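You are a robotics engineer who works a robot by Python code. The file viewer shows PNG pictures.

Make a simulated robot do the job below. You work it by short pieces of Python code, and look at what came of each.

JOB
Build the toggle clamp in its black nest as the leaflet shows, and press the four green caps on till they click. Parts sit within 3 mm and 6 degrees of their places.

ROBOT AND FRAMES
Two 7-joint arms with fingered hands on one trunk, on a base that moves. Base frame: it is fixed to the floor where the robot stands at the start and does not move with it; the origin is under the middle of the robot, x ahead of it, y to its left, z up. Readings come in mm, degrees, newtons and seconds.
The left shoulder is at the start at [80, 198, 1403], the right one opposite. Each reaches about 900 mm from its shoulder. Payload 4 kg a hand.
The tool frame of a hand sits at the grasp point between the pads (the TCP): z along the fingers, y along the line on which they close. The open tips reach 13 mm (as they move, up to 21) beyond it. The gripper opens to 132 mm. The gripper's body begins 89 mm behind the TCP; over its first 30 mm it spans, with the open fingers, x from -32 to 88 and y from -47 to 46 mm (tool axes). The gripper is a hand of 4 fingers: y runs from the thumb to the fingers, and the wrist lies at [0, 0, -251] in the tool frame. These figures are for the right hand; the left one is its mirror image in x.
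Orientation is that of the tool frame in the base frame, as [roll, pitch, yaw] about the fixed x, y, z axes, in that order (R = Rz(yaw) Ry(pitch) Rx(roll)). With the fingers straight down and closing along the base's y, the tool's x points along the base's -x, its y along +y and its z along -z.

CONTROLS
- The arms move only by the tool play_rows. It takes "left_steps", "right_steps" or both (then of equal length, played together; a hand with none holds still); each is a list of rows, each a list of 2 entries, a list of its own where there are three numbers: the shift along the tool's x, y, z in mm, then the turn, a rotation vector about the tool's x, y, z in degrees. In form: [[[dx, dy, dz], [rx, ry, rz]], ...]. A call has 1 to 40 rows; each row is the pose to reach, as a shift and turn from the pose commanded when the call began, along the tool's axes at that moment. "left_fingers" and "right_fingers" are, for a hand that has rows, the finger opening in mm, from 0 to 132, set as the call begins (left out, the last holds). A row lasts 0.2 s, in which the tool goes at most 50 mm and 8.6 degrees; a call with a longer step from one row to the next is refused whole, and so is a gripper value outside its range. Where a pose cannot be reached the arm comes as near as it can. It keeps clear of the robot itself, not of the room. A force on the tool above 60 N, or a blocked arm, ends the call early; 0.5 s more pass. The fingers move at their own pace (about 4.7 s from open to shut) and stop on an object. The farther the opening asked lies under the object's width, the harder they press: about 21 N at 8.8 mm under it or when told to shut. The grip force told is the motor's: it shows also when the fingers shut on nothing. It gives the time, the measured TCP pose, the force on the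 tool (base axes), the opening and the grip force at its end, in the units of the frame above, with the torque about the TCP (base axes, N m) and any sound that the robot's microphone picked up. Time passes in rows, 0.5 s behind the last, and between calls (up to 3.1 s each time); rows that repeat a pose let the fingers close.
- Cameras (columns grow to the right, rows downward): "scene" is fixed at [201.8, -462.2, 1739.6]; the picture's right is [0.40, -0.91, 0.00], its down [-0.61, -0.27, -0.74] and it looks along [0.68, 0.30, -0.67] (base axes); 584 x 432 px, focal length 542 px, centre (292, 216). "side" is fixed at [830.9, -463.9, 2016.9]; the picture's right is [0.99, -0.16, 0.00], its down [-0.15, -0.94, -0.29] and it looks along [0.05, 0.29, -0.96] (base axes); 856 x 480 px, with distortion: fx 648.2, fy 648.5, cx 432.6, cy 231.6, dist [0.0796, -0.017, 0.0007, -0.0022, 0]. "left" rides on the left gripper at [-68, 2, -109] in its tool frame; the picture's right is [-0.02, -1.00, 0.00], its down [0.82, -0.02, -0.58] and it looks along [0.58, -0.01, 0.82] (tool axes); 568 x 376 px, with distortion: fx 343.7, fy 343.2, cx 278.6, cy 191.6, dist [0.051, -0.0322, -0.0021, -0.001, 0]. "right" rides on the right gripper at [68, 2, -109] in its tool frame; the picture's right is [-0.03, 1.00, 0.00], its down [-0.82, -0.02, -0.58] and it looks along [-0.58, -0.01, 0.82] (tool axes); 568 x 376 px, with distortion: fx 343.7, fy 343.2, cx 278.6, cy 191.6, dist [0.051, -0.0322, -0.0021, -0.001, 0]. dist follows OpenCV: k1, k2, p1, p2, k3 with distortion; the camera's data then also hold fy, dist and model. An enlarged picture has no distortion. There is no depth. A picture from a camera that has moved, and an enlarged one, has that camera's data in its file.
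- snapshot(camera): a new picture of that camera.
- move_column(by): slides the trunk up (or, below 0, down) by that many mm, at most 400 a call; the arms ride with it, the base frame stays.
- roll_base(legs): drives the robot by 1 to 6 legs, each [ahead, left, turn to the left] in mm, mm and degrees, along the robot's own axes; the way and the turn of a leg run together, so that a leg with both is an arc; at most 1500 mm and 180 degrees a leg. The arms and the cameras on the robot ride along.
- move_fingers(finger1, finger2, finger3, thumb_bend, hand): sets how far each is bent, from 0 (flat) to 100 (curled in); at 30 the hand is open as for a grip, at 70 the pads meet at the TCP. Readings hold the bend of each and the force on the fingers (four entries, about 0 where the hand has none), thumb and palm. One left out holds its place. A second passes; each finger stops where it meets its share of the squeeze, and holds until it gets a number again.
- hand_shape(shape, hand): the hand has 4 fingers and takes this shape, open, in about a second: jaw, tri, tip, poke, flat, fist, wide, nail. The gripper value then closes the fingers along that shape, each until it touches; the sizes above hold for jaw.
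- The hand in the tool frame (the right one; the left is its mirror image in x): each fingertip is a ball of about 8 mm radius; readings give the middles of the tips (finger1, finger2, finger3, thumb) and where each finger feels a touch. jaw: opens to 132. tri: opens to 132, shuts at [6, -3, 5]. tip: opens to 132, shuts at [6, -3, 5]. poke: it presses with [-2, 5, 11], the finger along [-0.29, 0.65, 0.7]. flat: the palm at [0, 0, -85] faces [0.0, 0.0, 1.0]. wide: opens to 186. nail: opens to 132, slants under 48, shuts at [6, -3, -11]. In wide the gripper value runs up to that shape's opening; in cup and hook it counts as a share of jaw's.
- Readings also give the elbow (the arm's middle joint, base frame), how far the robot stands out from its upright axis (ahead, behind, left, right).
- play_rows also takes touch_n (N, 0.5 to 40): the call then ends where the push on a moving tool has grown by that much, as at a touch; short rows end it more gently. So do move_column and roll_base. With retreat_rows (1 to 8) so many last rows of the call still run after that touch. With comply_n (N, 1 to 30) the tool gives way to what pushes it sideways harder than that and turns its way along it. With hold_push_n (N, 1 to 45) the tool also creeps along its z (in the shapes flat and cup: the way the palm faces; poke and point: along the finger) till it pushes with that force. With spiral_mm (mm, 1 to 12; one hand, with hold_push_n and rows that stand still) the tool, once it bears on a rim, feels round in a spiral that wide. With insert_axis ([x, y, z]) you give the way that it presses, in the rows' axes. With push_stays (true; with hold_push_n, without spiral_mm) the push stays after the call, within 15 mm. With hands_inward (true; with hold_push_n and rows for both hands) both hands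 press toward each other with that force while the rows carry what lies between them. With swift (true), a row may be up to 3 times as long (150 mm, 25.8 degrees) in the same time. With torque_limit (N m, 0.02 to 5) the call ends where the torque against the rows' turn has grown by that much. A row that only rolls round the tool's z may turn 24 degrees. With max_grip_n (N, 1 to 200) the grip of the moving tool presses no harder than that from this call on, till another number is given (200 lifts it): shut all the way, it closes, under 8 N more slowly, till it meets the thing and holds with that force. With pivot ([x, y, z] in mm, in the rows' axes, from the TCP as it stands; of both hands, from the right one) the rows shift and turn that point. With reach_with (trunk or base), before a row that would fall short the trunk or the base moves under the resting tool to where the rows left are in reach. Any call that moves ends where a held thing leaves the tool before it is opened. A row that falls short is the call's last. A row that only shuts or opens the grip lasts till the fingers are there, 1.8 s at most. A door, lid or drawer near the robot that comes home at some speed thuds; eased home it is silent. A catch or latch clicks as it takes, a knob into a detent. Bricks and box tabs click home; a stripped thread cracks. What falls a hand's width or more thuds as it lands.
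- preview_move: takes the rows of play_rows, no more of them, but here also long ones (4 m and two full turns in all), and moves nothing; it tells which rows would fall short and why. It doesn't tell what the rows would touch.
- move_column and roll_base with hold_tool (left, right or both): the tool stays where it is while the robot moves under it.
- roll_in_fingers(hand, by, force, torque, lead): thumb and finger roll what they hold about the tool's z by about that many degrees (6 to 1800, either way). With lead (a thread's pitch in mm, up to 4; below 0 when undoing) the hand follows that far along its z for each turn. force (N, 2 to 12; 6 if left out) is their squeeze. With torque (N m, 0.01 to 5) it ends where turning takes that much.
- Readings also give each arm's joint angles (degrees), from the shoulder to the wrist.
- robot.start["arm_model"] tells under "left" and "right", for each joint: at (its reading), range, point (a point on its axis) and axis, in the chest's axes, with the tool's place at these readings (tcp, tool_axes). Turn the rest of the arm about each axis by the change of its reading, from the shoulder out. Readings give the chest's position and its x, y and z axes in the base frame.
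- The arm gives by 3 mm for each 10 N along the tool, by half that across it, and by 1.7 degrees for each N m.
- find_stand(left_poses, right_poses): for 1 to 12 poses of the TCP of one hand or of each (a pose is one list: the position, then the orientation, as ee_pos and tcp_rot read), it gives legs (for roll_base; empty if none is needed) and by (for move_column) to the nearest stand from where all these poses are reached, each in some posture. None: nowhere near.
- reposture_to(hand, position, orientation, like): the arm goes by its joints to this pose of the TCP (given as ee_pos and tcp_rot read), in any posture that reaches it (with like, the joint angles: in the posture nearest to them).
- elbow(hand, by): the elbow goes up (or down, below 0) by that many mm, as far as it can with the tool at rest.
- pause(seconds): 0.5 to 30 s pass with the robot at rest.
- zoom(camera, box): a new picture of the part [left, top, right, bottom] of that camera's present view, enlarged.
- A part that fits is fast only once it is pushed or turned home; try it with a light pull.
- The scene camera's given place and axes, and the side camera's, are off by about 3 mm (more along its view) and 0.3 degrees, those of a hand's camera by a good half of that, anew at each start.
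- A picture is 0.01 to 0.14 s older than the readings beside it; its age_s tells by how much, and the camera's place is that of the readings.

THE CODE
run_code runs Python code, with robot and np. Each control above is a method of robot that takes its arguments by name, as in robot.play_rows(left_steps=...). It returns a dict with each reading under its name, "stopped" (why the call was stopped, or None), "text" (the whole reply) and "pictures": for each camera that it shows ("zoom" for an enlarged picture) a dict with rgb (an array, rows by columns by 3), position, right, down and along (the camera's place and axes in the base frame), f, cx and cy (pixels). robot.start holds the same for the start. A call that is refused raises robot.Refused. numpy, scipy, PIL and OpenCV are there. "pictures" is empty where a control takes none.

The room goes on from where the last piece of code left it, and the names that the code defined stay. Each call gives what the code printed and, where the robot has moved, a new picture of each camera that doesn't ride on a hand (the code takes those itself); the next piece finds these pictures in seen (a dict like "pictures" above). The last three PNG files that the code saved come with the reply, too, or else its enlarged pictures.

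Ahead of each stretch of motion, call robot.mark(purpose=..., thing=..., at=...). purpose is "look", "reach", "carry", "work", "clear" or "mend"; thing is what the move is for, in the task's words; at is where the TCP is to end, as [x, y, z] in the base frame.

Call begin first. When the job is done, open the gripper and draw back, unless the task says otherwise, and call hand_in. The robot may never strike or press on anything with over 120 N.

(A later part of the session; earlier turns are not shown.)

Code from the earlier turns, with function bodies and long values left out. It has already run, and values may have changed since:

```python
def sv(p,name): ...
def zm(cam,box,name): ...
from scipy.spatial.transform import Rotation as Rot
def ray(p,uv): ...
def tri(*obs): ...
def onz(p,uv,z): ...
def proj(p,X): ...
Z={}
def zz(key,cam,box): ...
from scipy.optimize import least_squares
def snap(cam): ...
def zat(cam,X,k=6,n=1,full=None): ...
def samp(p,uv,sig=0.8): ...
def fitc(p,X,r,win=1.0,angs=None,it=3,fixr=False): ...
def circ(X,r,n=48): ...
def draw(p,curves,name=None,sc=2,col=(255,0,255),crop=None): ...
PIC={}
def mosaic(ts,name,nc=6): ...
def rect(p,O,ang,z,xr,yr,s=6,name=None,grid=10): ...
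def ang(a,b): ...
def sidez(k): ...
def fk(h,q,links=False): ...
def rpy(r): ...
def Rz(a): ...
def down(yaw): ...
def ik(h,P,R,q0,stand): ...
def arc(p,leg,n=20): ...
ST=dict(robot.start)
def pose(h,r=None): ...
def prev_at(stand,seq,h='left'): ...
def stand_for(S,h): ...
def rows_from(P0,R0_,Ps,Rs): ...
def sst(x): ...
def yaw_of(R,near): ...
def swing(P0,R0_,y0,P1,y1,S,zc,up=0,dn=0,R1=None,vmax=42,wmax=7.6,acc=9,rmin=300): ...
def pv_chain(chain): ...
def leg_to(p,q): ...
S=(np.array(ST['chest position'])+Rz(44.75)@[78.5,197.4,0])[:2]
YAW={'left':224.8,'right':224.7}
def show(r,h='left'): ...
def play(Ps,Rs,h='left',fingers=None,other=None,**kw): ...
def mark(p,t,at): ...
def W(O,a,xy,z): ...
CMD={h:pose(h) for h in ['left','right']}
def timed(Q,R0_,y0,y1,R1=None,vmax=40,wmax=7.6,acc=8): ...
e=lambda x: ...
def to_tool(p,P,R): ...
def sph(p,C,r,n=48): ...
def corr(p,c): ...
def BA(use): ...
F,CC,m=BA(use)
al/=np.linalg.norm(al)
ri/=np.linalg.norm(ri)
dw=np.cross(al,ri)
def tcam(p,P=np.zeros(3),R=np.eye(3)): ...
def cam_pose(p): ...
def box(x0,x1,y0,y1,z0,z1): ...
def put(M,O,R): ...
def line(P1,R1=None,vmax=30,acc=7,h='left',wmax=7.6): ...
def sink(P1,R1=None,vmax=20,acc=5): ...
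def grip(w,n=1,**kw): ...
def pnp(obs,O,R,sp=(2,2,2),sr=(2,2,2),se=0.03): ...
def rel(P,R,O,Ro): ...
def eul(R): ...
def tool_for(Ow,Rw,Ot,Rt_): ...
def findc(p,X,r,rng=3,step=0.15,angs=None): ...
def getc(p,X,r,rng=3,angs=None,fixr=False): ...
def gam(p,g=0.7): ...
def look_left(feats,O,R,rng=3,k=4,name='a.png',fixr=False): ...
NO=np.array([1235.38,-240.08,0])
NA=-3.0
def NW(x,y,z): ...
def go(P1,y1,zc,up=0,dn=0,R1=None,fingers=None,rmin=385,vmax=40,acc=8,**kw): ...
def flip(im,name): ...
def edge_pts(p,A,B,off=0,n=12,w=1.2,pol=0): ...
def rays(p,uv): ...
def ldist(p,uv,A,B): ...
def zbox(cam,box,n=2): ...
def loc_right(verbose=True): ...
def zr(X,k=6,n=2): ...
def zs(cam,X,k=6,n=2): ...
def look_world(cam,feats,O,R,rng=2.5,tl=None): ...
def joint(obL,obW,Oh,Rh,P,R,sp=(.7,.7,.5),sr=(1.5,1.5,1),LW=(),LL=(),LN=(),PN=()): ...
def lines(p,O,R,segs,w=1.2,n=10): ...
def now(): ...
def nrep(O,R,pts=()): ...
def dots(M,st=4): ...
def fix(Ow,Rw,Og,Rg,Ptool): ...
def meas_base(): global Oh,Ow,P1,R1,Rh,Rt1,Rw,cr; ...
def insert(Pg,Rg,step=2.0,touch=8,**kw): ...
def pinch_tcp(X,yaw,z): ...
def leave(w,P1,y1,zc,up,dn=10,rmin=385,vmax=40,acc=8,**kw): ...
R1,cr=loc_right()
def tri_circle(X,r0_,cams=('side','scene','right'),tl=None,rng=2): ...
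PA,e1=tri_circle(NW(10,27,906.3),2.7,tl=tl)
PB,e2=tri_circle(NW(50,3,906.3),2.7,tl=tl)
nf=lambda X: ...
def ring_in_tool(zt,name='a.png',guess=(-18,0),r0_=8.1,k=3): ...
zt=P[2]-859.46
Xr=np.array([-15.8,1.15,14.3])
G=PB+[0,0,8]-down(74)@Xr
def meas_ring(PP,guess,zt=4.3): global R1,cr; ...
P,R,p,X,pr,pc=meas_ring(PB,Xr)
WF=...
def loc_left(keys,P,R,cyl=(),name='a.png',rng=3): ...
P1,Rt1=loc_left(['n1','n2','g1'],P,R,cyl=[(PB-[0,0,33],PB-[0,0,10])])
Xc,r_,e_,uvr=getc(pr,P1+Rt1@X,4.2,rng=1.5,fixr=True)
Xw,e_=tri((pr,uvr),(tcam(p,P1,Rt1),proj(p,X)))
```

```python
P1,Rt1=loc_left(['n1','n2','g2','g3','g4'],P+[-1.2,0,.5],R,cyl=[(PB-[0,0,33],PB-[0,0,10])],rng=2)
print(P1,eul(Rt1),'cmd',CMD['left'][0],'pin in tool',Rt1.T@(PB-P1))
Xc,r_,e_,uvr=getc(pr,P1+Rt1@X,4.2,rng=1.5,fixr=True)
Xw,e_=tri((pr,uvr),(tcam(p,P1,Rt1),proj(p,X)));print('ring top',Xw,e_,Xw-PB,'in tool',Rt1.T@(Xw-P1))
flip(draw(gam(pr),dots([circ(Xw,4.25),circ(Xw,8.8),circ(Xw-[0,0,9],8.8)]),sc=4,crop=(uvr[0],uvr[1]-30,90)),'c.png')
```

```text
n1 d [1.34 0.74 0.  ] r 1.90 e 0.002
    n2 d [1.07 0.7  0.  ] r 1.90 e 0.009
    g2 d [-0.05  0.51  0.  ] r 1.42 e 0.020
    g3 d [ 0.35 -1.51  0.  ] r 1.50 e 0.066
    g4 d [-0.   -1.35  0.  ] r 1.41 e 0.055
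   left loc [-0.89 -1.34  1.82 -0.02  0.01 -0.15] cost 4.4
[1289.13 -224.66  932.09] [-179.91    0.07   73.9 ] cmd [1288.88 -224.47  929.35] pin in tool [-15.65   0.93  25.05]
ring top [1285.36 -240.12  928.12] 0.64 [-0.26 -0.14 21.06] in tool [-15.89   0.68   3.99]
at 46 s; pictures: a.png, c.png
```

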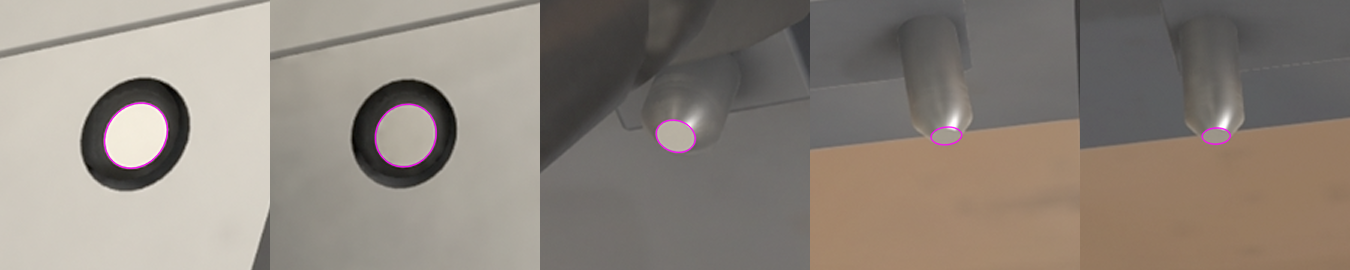

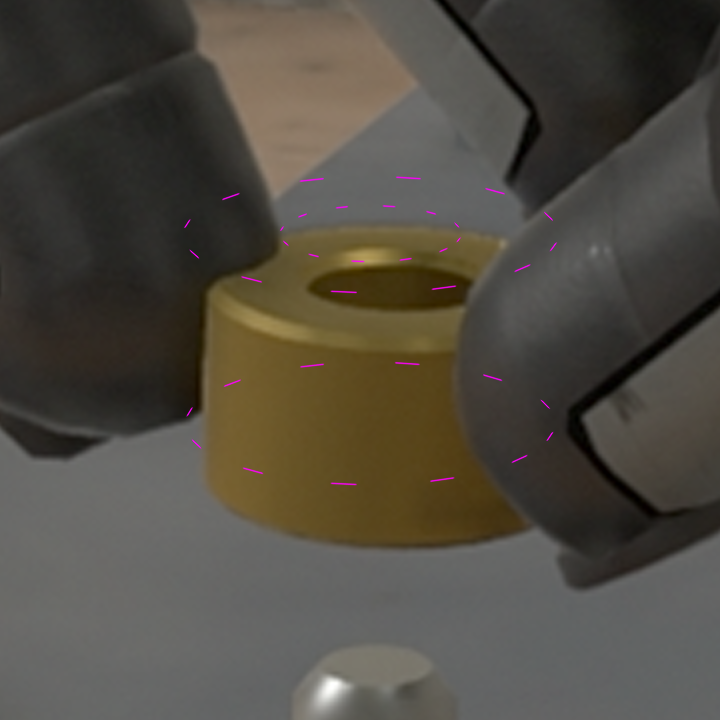

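```python
CTN=np.array([-68.0,1.8,-108.9]);CT=np.array([-69.3,1.69,-111.1])
def cam_pose(p):
    R=np.stack([p['right'],p['down'],p['along']],1)@np.stack([ri,dw,al],0);R=Rot.from_matrix(R).as_matrix();return p['position']-R@CTN,R
def ring_ray(guess):
    full=tcam(snap('left'));X0=np.array(guess,float);p=tcam(zat('left',X0+[0,0,4],k=3,full=full,n=2))
    X=getc(p,X0,4.4,rng=2.5)[0]
    # use the outline: far rim of the top, near rim of the bottom
    Xa,ra,ea,uva=fitc(p,X+[0,0,.5],9,win=.7,angs=np.arange(-55,56,5),fixr=True)
    Xb,rb,eb,uvb=fitc(p,X+[0,0,9.5],9,win=.7,angs=np.arange(130,231,5),fixr=True)
    print('   ring in tool top',Xa,'bottom',Xb,'%.2f %.2f'%(ea,eb));return p,Xa,Xb
def ring_state(PP,keys,guess,cyl=True):
    global R1,cr
    P,R=now();P1,Rt1=loc_left(keys,P+[-1.2,0,0],R,cyl=[(PP-[0,0,22],PP-[0,0,13])] if cyl else (),rng=2,name='a.png');print('   tcp',P1,'cmd',CMD['left'][0])
    p,Xa,Xb=ring_ray(guess);Xt,Xu=P1+Rt1@Xa,P1+Rt1@Xb;print('   ring-pin top',Xt-PP,'bottom',Xu-PP)
    R1,cr=loc_right();pr=zr((Xt+PP)/2);uv=proj(pr,Xu)
    i1=draw(gam(pr),dots([circ(Xt,4.3),circ(Xt,9),circ(Xu,9),circ(PP,2.75)]),sc=3,crop=(uv[0],uv[1],95))[::-1,::-1]
    uv=proj(p,(Xa+Xb)/2);i2=draw(gam(p),dots([circ(Xa,9),circ(Xb,9),circ(Rt1.T@(PP-P1),2.75)]),sc=2,crop=(uv[0],uv[1],142.5))
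    mosaic([i1,i2],'b.png',2);return P1,Rt1,Xa,Xb,Xu
P1,Rt1,Xa,Xb,Xu=ring_state(PB,['n1','n2','g2','g4'],[-15.6,1.1,4.4])
```

```text
n1 d [0.62 0.02 0.  ] r 1.92 e 0.003
    n2 d [ 0.59 -0.01  0.  ] r 1.92 e 0.004
    g2 d [0.33 0.22 0.  ] r 1.42 e 0.016
    g4 d [-1.76 -1.65  0.  ] r 1.21 e 0.088
   left loc [-0.52 -0.62  0.42  0.31 -0.11 -0.54] cost 16.6
   tcp [1289.41 -223.98  930.27] cmd [1288.88 -224.47  929.35]
   ring in tool top [-15.91   0.99   4.9 ] bottom [-15.74   1.11  13.9 ] 0.03 0.02
   ring-pin top [ 0.21  0.49 18.24] bottom [0.38 0.66 9.24]
   right loc 8 [-0.45 -2.26  0.11 -0.03  0.22  0.  ] cost 14.9
at 46 s; pictures: a.png, b.png
```

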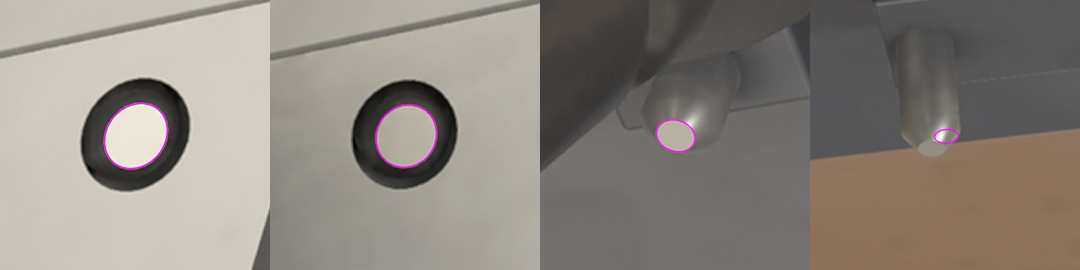

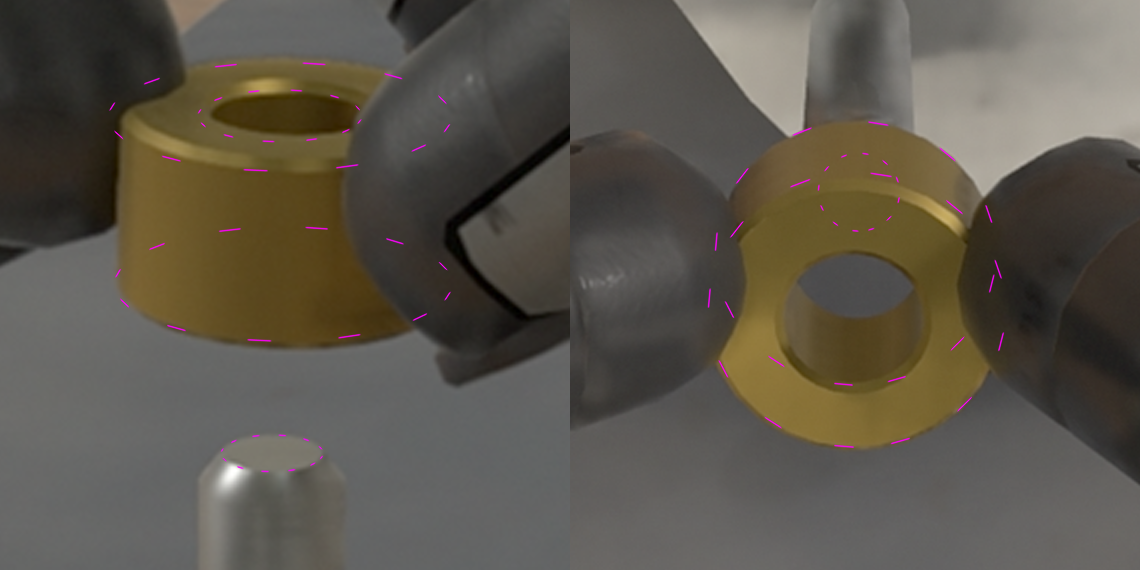

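```python
dR=Rz(4);Pc,Rc=CMD['left']
Xg=np.r_[PB[:2]+[0.1,-0.4],871.6+0.5+0.3]
Pg=Pc+(Xg+dR@(P1-Xu))-P1;Rg=dR@Rc
zs_=Pc[2]-np.array([1.5,4,6.5,8.5,10.5,13,16.5,21,25.5,30,34.5,38.5,42]);zs_=np.r_[zs_,Pg[2]];print(Pg,zs_[-2:])
r=play([np.r_[Pg[:2],z] for z in zs_],[Rg]*len(zs_),touch_n=3)
if r['stopped']: CMD['left']=(np.r_[Pg[:2],CMD['left'][0][2]],Rg)
def views(X,kl=2.2,kr=4,tool=(-10,0,10)):
    global R1,cr
    L=tcam(snap('left'));sv(gam(zat('left',tool,k=kl,full=L)),'a.png')
    R1=snap('right');flip(gam(zr(X,k=kr,n=1))['rgb'].astype('uint8'),'b.png');sv(gam(zs('scene',X,n=1)),'c.png')
views(PB-[0,0,15])
```

```text
[1287.52 -225.33  885.46] [887.35 885.46]
t 49.7 stop: None | pos [1289.5, -223.9, 885.0] rot [-179.9, 0.1, 77.9] F [2.0, -1.4, 1.3] T [-0.01, 0.0, -0.01] gap 8.4 grip 8.0
   tips [[-17.0, 15.0, 5.1], [17.7, 5.1, 4.5], [18.4, -5.8, 4.1], [-18.8, -13.3, 4.7]] ff [7.9, 0.1, 0.1, 0.1, 7.0, 0.0] bend [66.0, 71.0, 71.0, 66.0] q [-12.5, -12.4, 57.4, 52.6, 41.4, -120.7, -3.0] chest z 1390.0
   >> left_touch: [[-19.5, 9.7, 5.4], -, -, [-18.3, -8.6, 6.4]]
   >> left joints allow a turn about the tool's z of: [180.0, -180.0]
   >> stops so far: 1
   meas-cmd [ 1.98  1.43 -0.46] [-0.08  0.12 -0.1 ]
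at 50 s; pictures: scene, side, a.png, b.png, c.png
```

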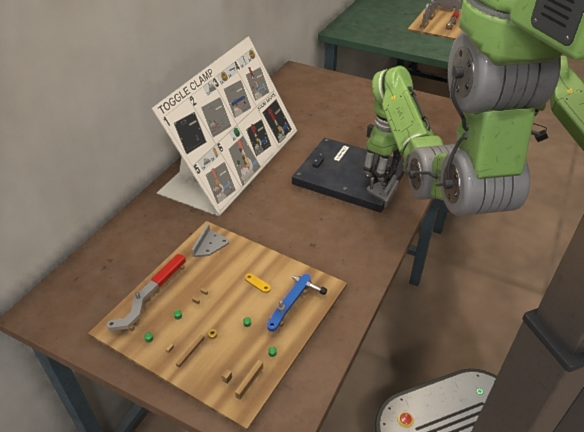

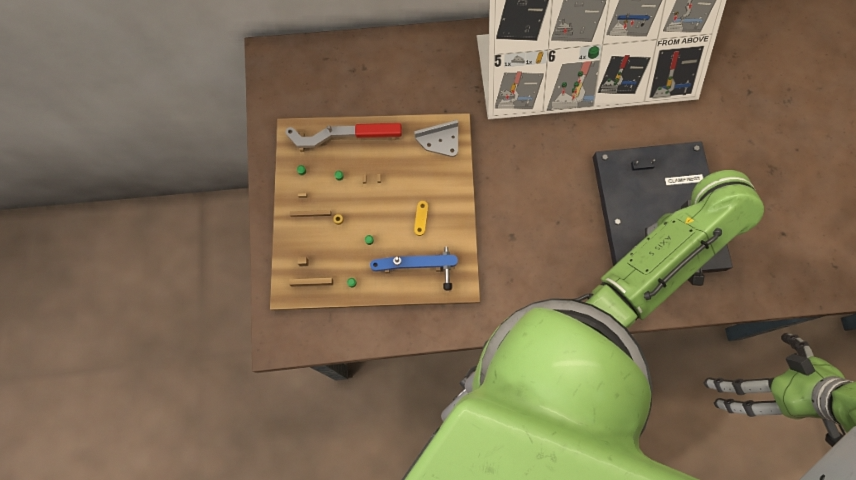

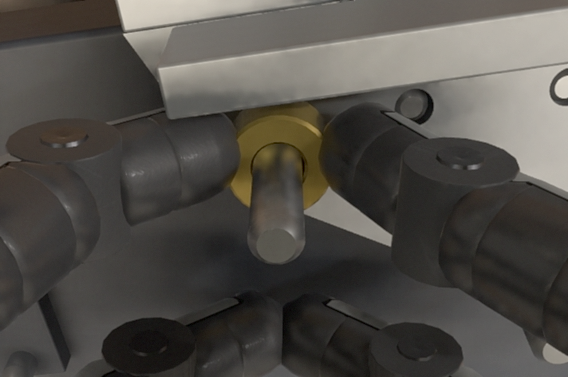

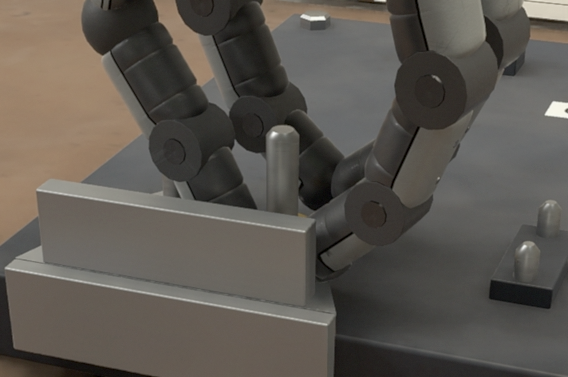

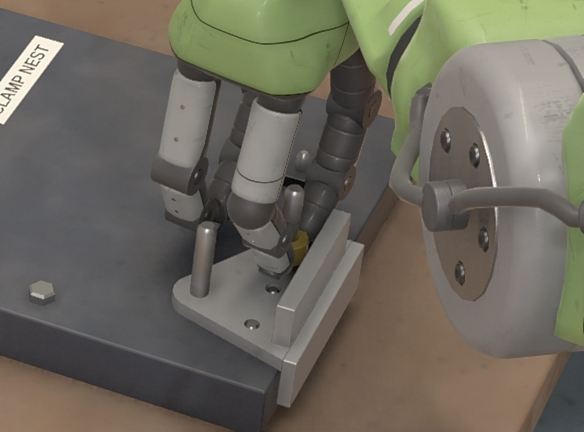

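```python
AA=ang(F['aH'],F['aP'])-np.degrees(np.arctan2(4,40));print(AA)
def cur_stand():
    c=ST['chest position'];return [c[0],c[1],44.72,c[2]]
def ik2(P,R,q0,j2):
    stand=cur_stand();Rb=Rz(stand[2]);Pc=Rb.T@(np.array(P)-[stand[0],stand[1],stand[3]]);Rc=Rb.T@R
    def f(q):
        T,Rt=fk('left',q);return np.r_[T-Pc,300*Rot.from_matrix(Rt@Rc.T).as_rotvec(),q[1]-j2]
    s=least_squares(f,q0);return s.x,s.cost
GA=W(F['aH'],AA,(95.8,4),869.42-2.7+5)
for z in(GA[2],900,950):
    for j2 in(-20,-12,-5): print(z,j2,ik2([*GA[:2],z],down(180+AA),[59,-10,20,100,50,-130,30],j2))
pn=corr(PIC['g1','side'],CC['side'])
i1=rect(gam(pn),NO,NA,871.6,(90,130),(5,60),s=10)
i2=rect(corr(Z['s_arm'],CC['side']),F['aH'],AA,864.4,(100,140),(-25,30),s=10)
mosaic([i1,i2],'a.png',2)
```

```text
-6.96395577352986
871.7199999999999 -20 (array([  59.83,  -20.  ,   20.7 ,  106.91,   52.11, -137.53,   30.63]), np.float64(5.568044367879292e-24))
871.7199999999999 -12 (array([  59.83,  -12.  ,    5.78,  115.71,   54.78, -141.17,   33.3 ]), np.float64(2.8182405860188535e-22))
871.7199999999999 -5 (array([  59.83,   -5.  ,   -7.69,  122.93,   55.94, -142.7 ,   34.46]), np.float64(1.1234820178459823e-26))
900 -20 (array([  59.83,  -20.  ,   22.9 ,  109.83,   60.25, -148.16,   38.78]), np.float64(1.6438191939745295e-21))
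900 -12 (array([  59.83,  -12.  ,    8.32,  118.46,   64.53, -153.26,   43.05]), np.float64(8.135535138453438e-26))
900 -5 (array([  59.83,   -5.  ,   -4.94,  125.65,   66.83, -155.89,   45.35]), np.float64(4.356339184646383e-26))
950 -20 (array([  59.82,  -23.28,   33.98,  109.46,   89.94, -180.  ,   68.46]), np.float64(7.178947824688524))
950 -12 (array([  59.82,  -20.96,   29.4 ,  112.15,   89.94, -180.  ,   68.46]), np.float64(56.500414402727976))
950 -5 (array([  59.82,  -18.23,   23.89,  115.43,   89.94, -179.99,   68.46]), np.float64(134.7203506424022))
at 50 s; pictures: a.png
```

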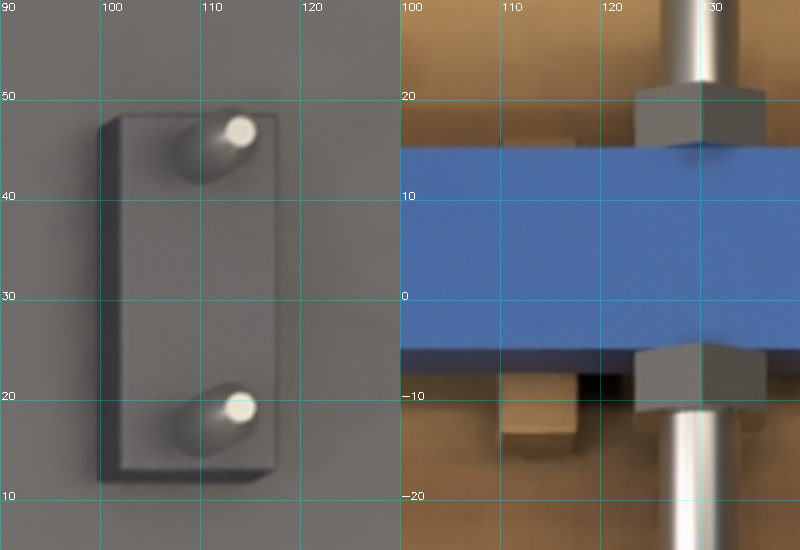

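```python
G=np.array([880,-85,915.])
CMD['left']=(CMD['left'][0]+[1.7,1.0,-0.2],Rot.from_rotvec(np.radians([-0.07,0.1,0])).as_matrix()@CMD['left'][1])
mark('reach','blue clamp arm',GA)
r=leave(28,G,173,935,up=34,dn=0,rmin=365)
```

```text
20 every row is in reach
t 55.4 stop: None | pos [878.2, -84.0, 913.7] rot [-179.9, 0.3, 173.0] F [0.6, 0.2, 0.5] T [-0.02, -0.01, 0.01] gap 28.9 grip 0.0
   tips [[-18.5, 22.1, 5.3], [18.5, 21.6, 5.1], [18.4, -22.4, 5.8], [-19.5, -21.8, 4.5]] ff [0.0, 0.1, 0.0, 0.1, 0.1, 0.0] bend [61.0, 62.0, 62.0, 61.0] q [54.7, -29.7, 73.0, 57.4, 44.6, -125.7, 27.9] chest z 1387.2
   >> left joints allow a turn about the tool's z of: [220.0, -150.0]
   >> stops so far: 1
   meas-cmd [-1.8  1.  -1.3] [-0.14 -0.29 -0.  ]
at 55 s; pictures: scene, side
```

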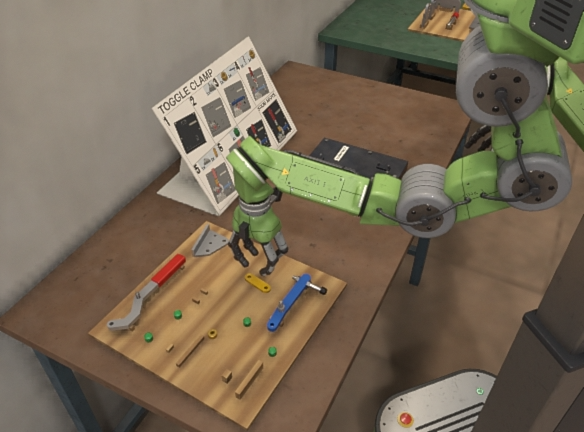

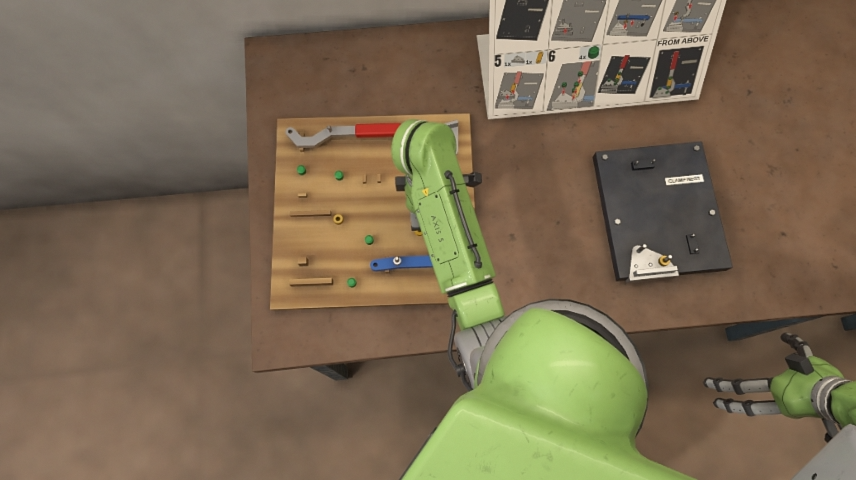

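```python
Hh=np.r_[GA[:2],898]
q1,c=ik2(Hh,down(180+AA),[59,-10,20,100,50,-130,30],-18);q0=np.array(ST['left_joint angles']);print(q1)
print([ (Rz(44.72)@fk('left',q0+u*(q1-q0))[0]+ST['chest position']).round().tolist() for u in np.linspace(0,1,6)])
mark('reach','blue clamp arm',GA)
r=robot.reposture_to(hand='left',position=Hh.tolist(),orientation=[180,0,180+AA],like=q1.tolist());ST.update(r);show(r)
CMD['left']=(Hh,down(180+AA));P,R=now();print(P-Hh,eul(R))
def stad(a,b,r,n=12):
    a=np.array(a,float);b=np.array(b,float);t=np.arctan2(*(b-a)[::-1]);u=np.linspace(-np.pi/2,np.pi/2,n)
    Q=np.r_[b+r*np.c_[np.cos(t+u),np.sin(t+u)],a-r*np.c_[np.cos(t+u),np.sin(t+u)]];return np.c_[np.r_[Q,Q[:1]],np.zeros(2*n+1)]
MA=[stad([40,4],[140,4],10),stad([0,0],[40,4],10),circ([0,0,0],4.25),circ([40,4,25.35],2.75),circ([40,4,10],7)]+box(123.5,136.5,-12,20,-5,-5)[:1]
L1=tcam(snap('left'),P,R);draw(gam(L1),put(MA,F['aH'],Rz(AA)),'a.png')
```

```text
[  59.53  -18.     19.    112.53   61.82 -150.06   40.64]
[[877.0, -86.0, 914.0], [875.0, -99.0, 905.0], [872.0, -115.0, 898.0], [870.0, -133.0, 895.0], [868.0, -152.0, 895.0], [866.0, -173.0, 898.0]]
t 57.3 stop: None | pos [865.9, -172.6, 897.9] rot [-179.9, 0.0, 173.0] F [-0.1, -0.3, -0.3] T [-0.01, 0.02, 0.04] gap 28.9 grip 0.0
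   tips [[-18.5, 22.1, 5.3], [18.5, 21.6, 5.1], [18.4, -22.4, 5.8], [-19.5, -21.8, 4.5]] ff [0.0, 0.1, 0.0, 0.0, 0.0, 0.1] bend [61.0, 62.0, 62.0, 61.0] q [59.9, -49.8, 73.9, 74.3, 42.1, -122.2, 20.6] chest z 1387.2
   >> stops so far: 1
[-0.05 -0.8   0.08] [-179.89    0.02  172.96]
at 57 s; pictures: scene, side, a.png
```

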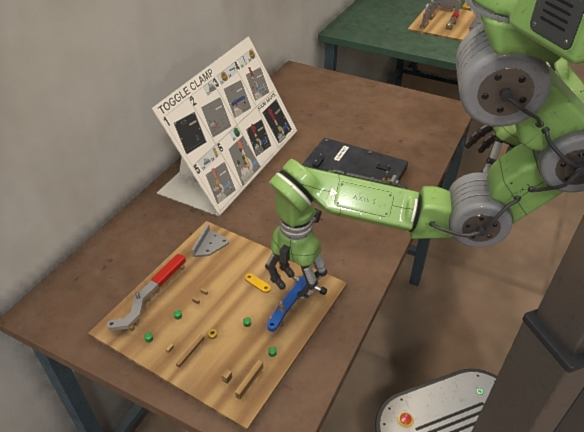

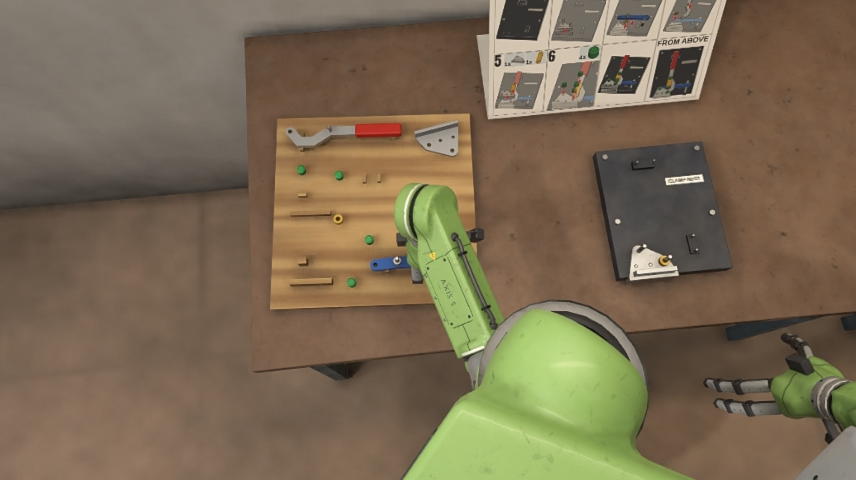

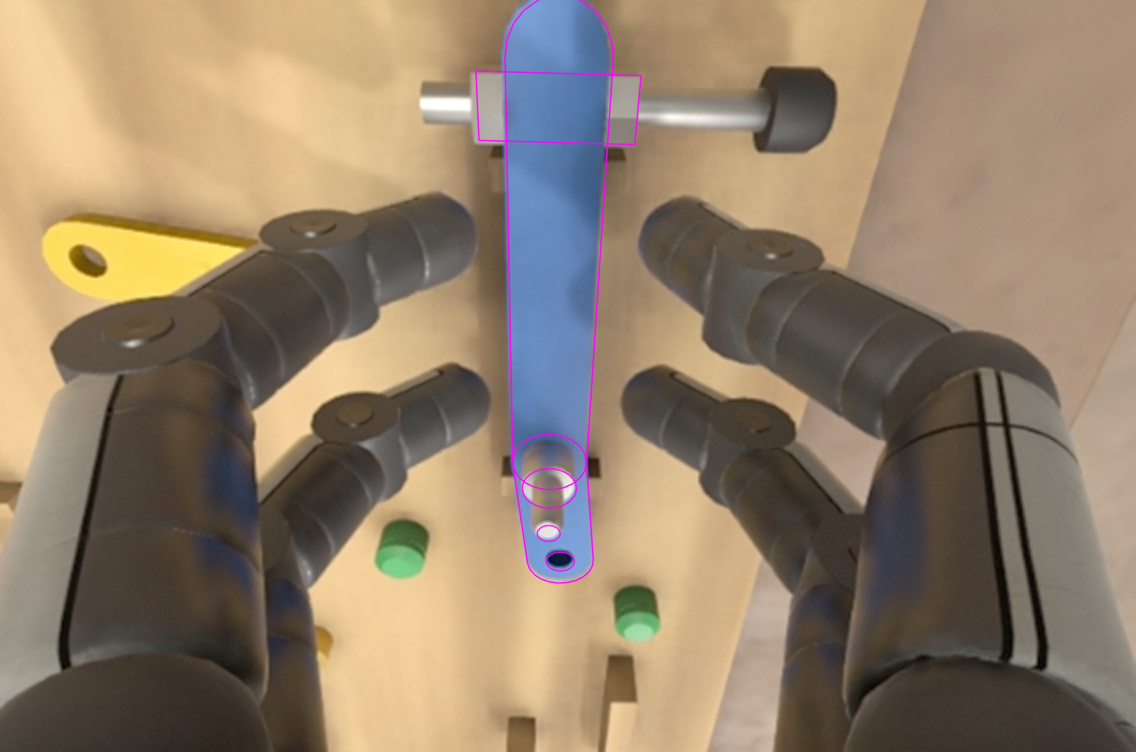

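```python
Ps,Rs=sink(GA,vmax=8,acc=3)
print(robot.preview_move(left_steps=rows_from(*CMD['left'],Ps,Rs))['text'].split('\n')[0])
r=play(Ps,Rs)
P,R=now();print(P-GA)
L1=tcam(snap('left'),P,R);draw(gam(L1),put(dots(MA),F['aH'],Rz(AA)),'a.png');sv(gam(zs('scene',GA,n=1)),'b.png')
```

```text
every row is in reach
t 58.8 stop: None | pos [865.8, -172.3, 872.2] rot [-179.8, 0.0, 173.0] F [1.3, -0.2, 0.3] T [-0.01, -0.03, 0.0] gap 28.9 grip 0.0
   tips [[-18.5, 22.1, 5.3], [18.5, 21.6, 5.1], [18.4, -22.4, 5.8], [-19.5, -21.8, 4.5]] ff [0.0, 0.0, 0.1, 0.1, 0.0, 0.0] bend [61.0, 62.0, 62.0, 61.0] q [59.8, -47.1, 69.7, 72.5, 39.3, -117.2, 17.8] chest z 1387.7
   >> left joints allow a turn about the tool's z of: [200.0, -160.0]
   >> stops so far: 1
   meas-cmd [0.03 0.43 0.48] [-0.2   0.02 -0.04]
[0.43 0.14 0.28]
at 59 s; pictures: scene, side, a.png, b.png
```

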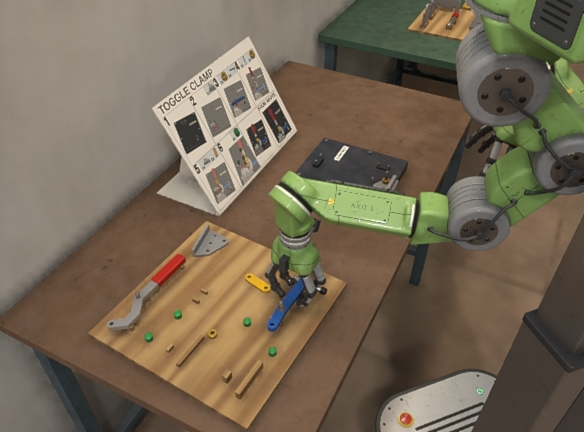

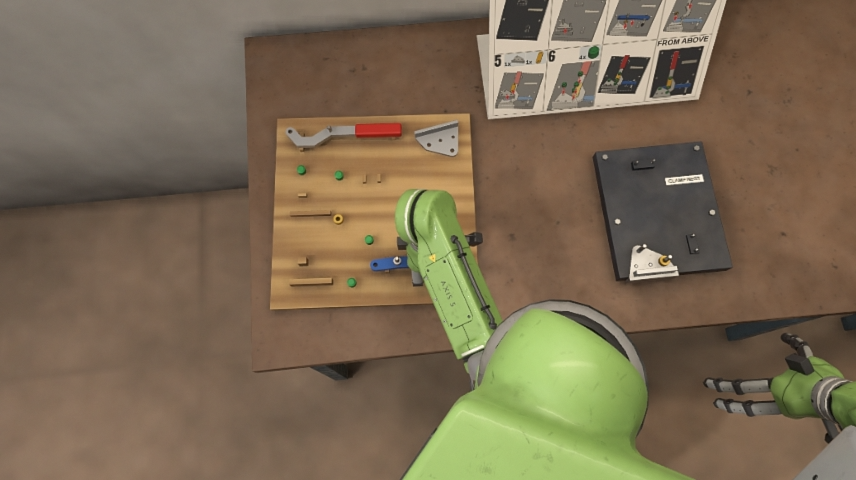

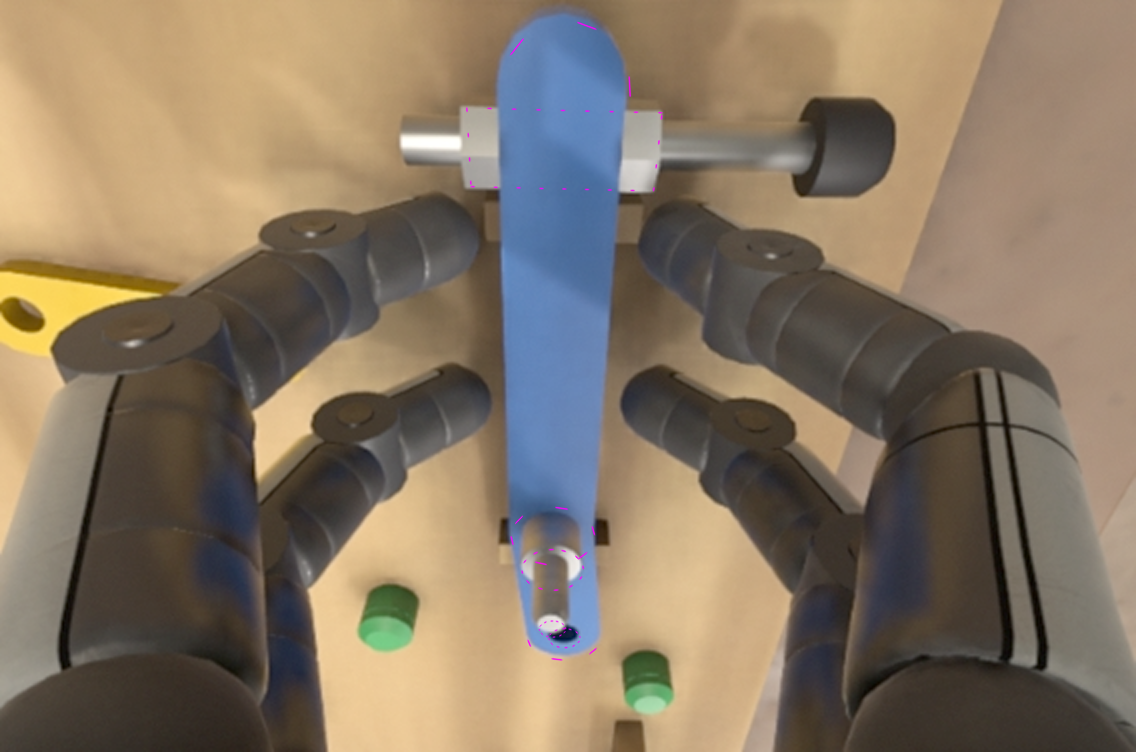

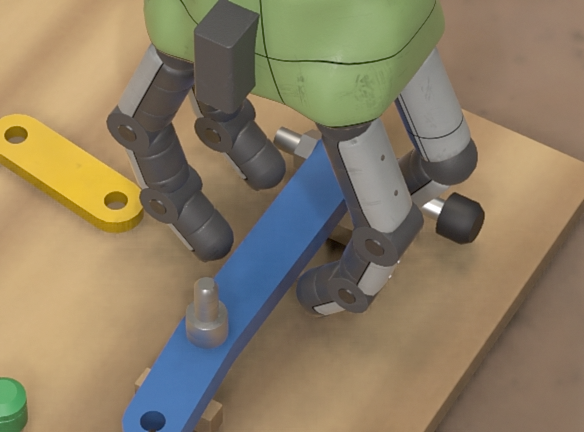

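```python
G=CMD['left'][0]+[-0.2,0,-0.3]
r=play([G]*3,[CMD['left'][1]]*3,fingers=0,max_grip_n=200)
P,R=now();Oh,Rh=rel(P,R,F['aH'],Rz(AA))
Pg,Rg=tool_for(np.r_[PA[:2],881.6],Rz(NA),Oh,Rh)
mark('carry','blue clamp arm',Pg)
r=play(*line(CMD['left'][0]+[0,0,18],vmax=8,acc=3))
L1=tcam(snap('left'));draw(gam(L1),put(dots(MA),Oh,Rh),'a.png');P,R=now();draw(gam(zs('scene',P-[25,0,0],k=4.5,n=1)),put(dots(MA),P+R@Oh,R@Rh),'b.png')
```

```text
t 60.4 stop: None | pos [865.9, -172.5, 872.4] rot [-179.8, 0.1, 173.0] F [0.8, -0.5, 0.7] T [-0.05, -0.02, 0.01] gap 16.2 grip 20.3
   tips [[-18.1, 15.5, 5.2], [17.9, 15.3, 4.0], [18.3, -13.7, 5.5], [-17.8, -13.6, 5.2]] ff [18.1, 18.0, 17.8, 0.0, 20.1, 0.1] bend [66.0, 66.0, 67.0, 65.0] q [59.9, -47.1, 69.8, 72.5, 39.4, -117.3, 17.8] chest z 1387.7
   >> left_mean force: [-0.3, -0.37, 0.06]
   >> left_touch: [[-19.2, 12.2, 6.5], [18.3, 10.6, 4.6], [17.5, -9.0, 4.7], [-17.8, -11.4, 6.6]]
   >> right_mean force: [0.09, -0.25, -0.26]
   >> left joints allow a turn about the tool's z of: [200.0, -160.0]
   >> stops so far: 1
   meas-cmd [0.33 0.23 0.98] [-0.21 -0.07 -0.04]
t 61.8 stop: None | pos [864.7, -171.7, 891.1] rot [-179.8, 0.1, 173.0] F [-1.0, 0.2, -3.3] T [-0.01, -0.03, -0.01] gap 16.1 grip 21.2
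   tips [[-18.1, 15.5, 5.2], [17.9, 15.3, 4.0], [18.3, -13.7, 5.5], [-17.8, -13.6, 5.2]] ff [18.2, 18.0, 17.8, 0.0, 18.6, 0.0] bend [66.0, 66.0, 67.0, 66.0] q [59.9, -48.8, 72.9, 73.4, 41.3, -120.6, 19.6] chest z 1387.7
   >> left_touch: [[-18.0, 10.2, 5.2], [18.2, 10.7, 3.8], [18.0, -9.1, 5.7], [-18.0, -9.1, 4.9]]
   >> left joints allow a turn about the tool's z of: [200.0, -160.0]
   >> stops so far: 1
   meas-cmd [-0.87  1.03  1.68] [-0.21 -0.07 -0.04]
at 62 s; pictures: scene, side, a.png, b.png
```

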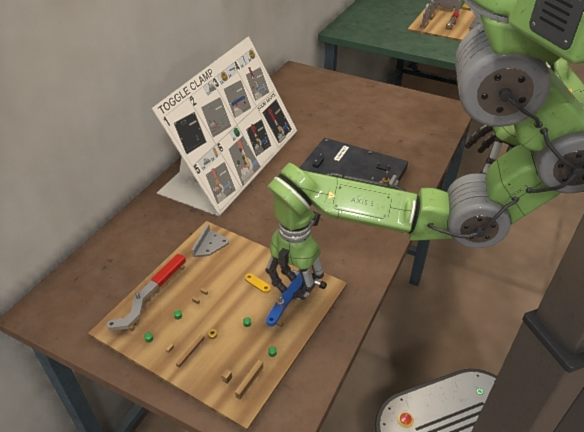

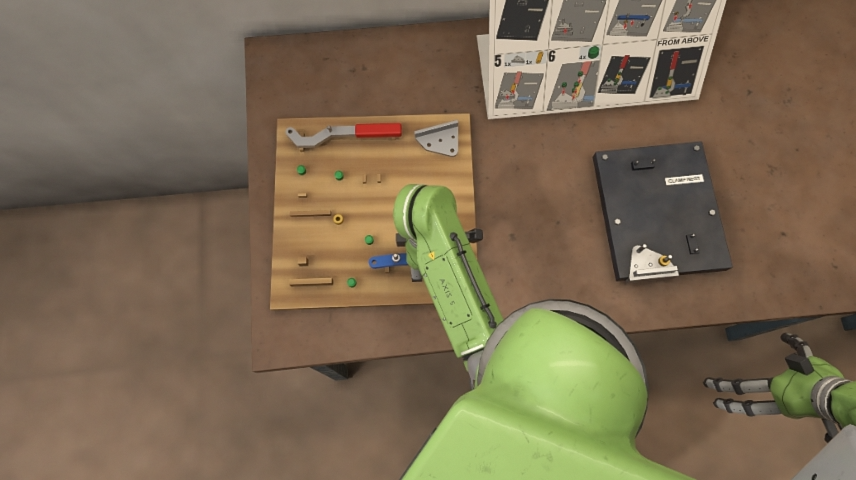

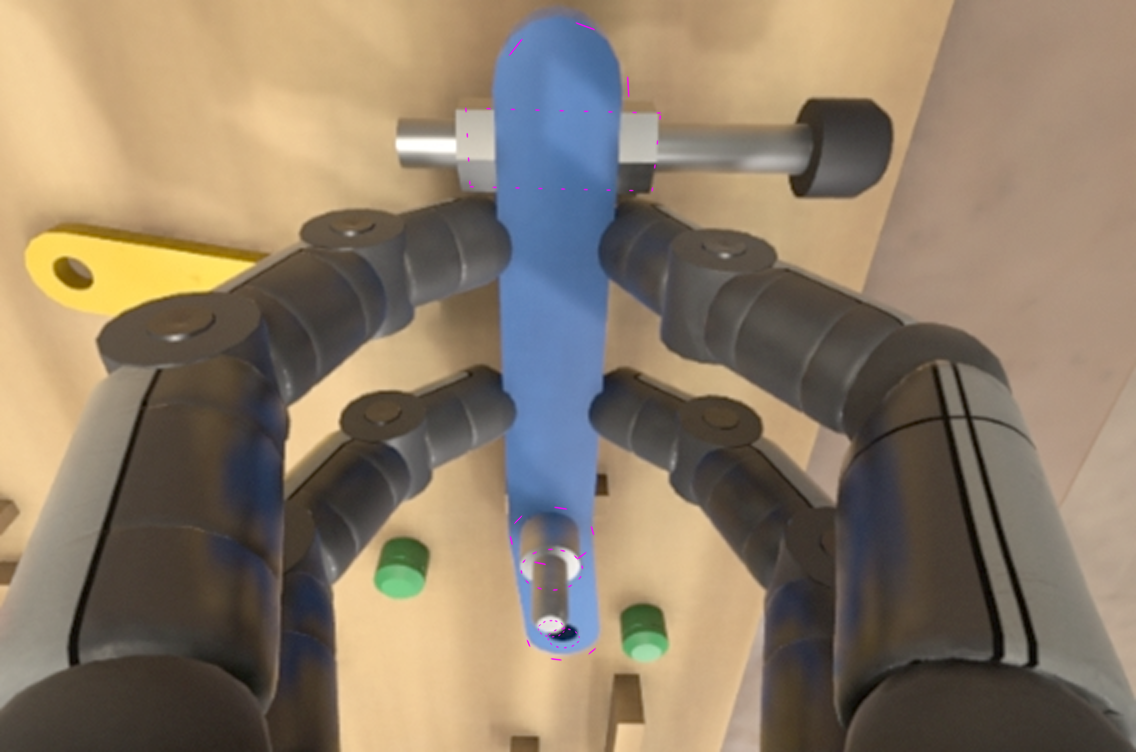

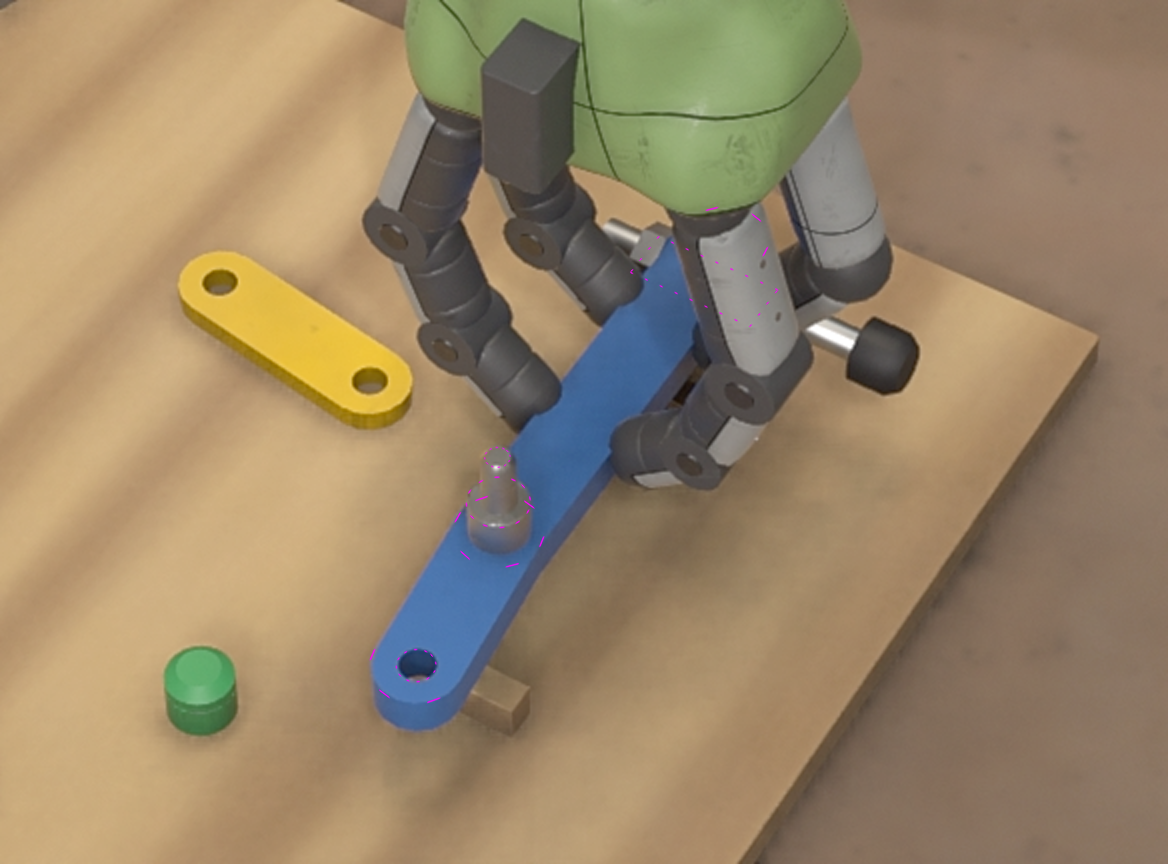

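```python
CMD['left']=(CMD['left'][0]+[0,0.3,0.8],Rot.from_rotvec(np.radians([-0.15,-0.05,0])).as_matrix()@CMD['left'][1])
Oh=Oh+[0,0.5,0.2]
G,Rg=tool_for(np.r_[PA[:2],907.1+10+8],Rz(NA),Oh,Rh);G=G+[1.2,0,0.8]
P0=CMD['left'][0];t=np.linspace(0,1,1000);YAW['left']=173
d0,d1=P0[:2]-S,G[:2]-S;a0,a1=np.arctan2(d0[1],d0[0]),np.arctan2(d1[1],d1[0]);r0,r1=np.linalg.norm(d0),np.linalg.norm(d1)
e=lambda x:1-(1-np.clip(x,0,1))**2
s=sst((t-0.08)/0.88);a=a0+s*(a1-a0);rr=r0+(400-r0)*sst(t/0.4)+(r1-400)*sst((t-.45)/.51)
Q=np.c_[S[0]+rr*np.cos(a),S[1]+rr*np.sin(a),P0[2]+(945-P0[2])*e(t/0.4)+(G[2]-945)*(1-e((1-t)/0.2)),s]
Ps,Rs=timed(Q,CMD['left'][1],173,177,R1=Rg,vmax=38,acc=6)
t=robot.preview_move(left_steps=rows_from(*CMD['left'],Ps,Rs))['text'].split('\n')[0];print(len(Ps),t);assert 'short' not in t
r=play(Ps,Rs)
FA={'H':([0,0,0],4.25),'P':([40,4,25.35],2.75)}
def overl(M,O,R,Xr,kr=3,ks=5,tool=None):
    flip(draw(gam(zr(Xr,k=kr)),put(dots(M),O,R)),'b.png');draw(gam(zs('scene',Xr,k=ks,n=2)),put(dots(M),O,R),'c.png')
R1,cr=loc_right();P,R=now();P=P+[-1.2,0,0]
draw(gam(tcam(snap('left'))),put(dots(MA),Oh,Rh),'a.png');overl(MA,P+R@Oh,R@Rh,NW(70,25,915),kr=2.5,ks=6)
```

```text
23 every row is in reach
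t 67.3 stop: None | pos [1344.6, -213.9, 927.9] rot [-179.8, -0.2, 176.6] F [-0.1, -1.1, -2.5] T [-0.02, -0.06, 0.0] gap 16.0 grip 21.3
   tips [[-18.1, 15.5, 5.2], [17.9, 15.3, 4.0], [18.3, -13.7, 5.5], [-17.8, -13.6, 5.2]] ff [18.3, 17.9, 17.7, 0.0, 18.6, 0.0] bend [66.0, 66.0, 67.0, 66.0] q [-15.3, -3.0, 71.6, 26.2, 39.0, -116.5, 96.1] chest z 1385.5
   >> left_touch: [[-18.2, 10.6, 5.5], [18.1, 10.6, 3.8], [18.3, -8.7, 5.1], [-17.7, -9.1, 5.5]]
   >> left joints allow a turn about the tool's z of: [280.0, -80.0]
   >> stops so far: 1
   meas-cmd [ 0.07  1.49 -0.99] [ 0.08  0.33 -0.3 ]
   right loc 6 [-0.53 -2.79 -0.31  0.09  0.26 -0.06] cost 13.8
at 67 s; pictures: scene, side, a.png, b.png, c.png
```

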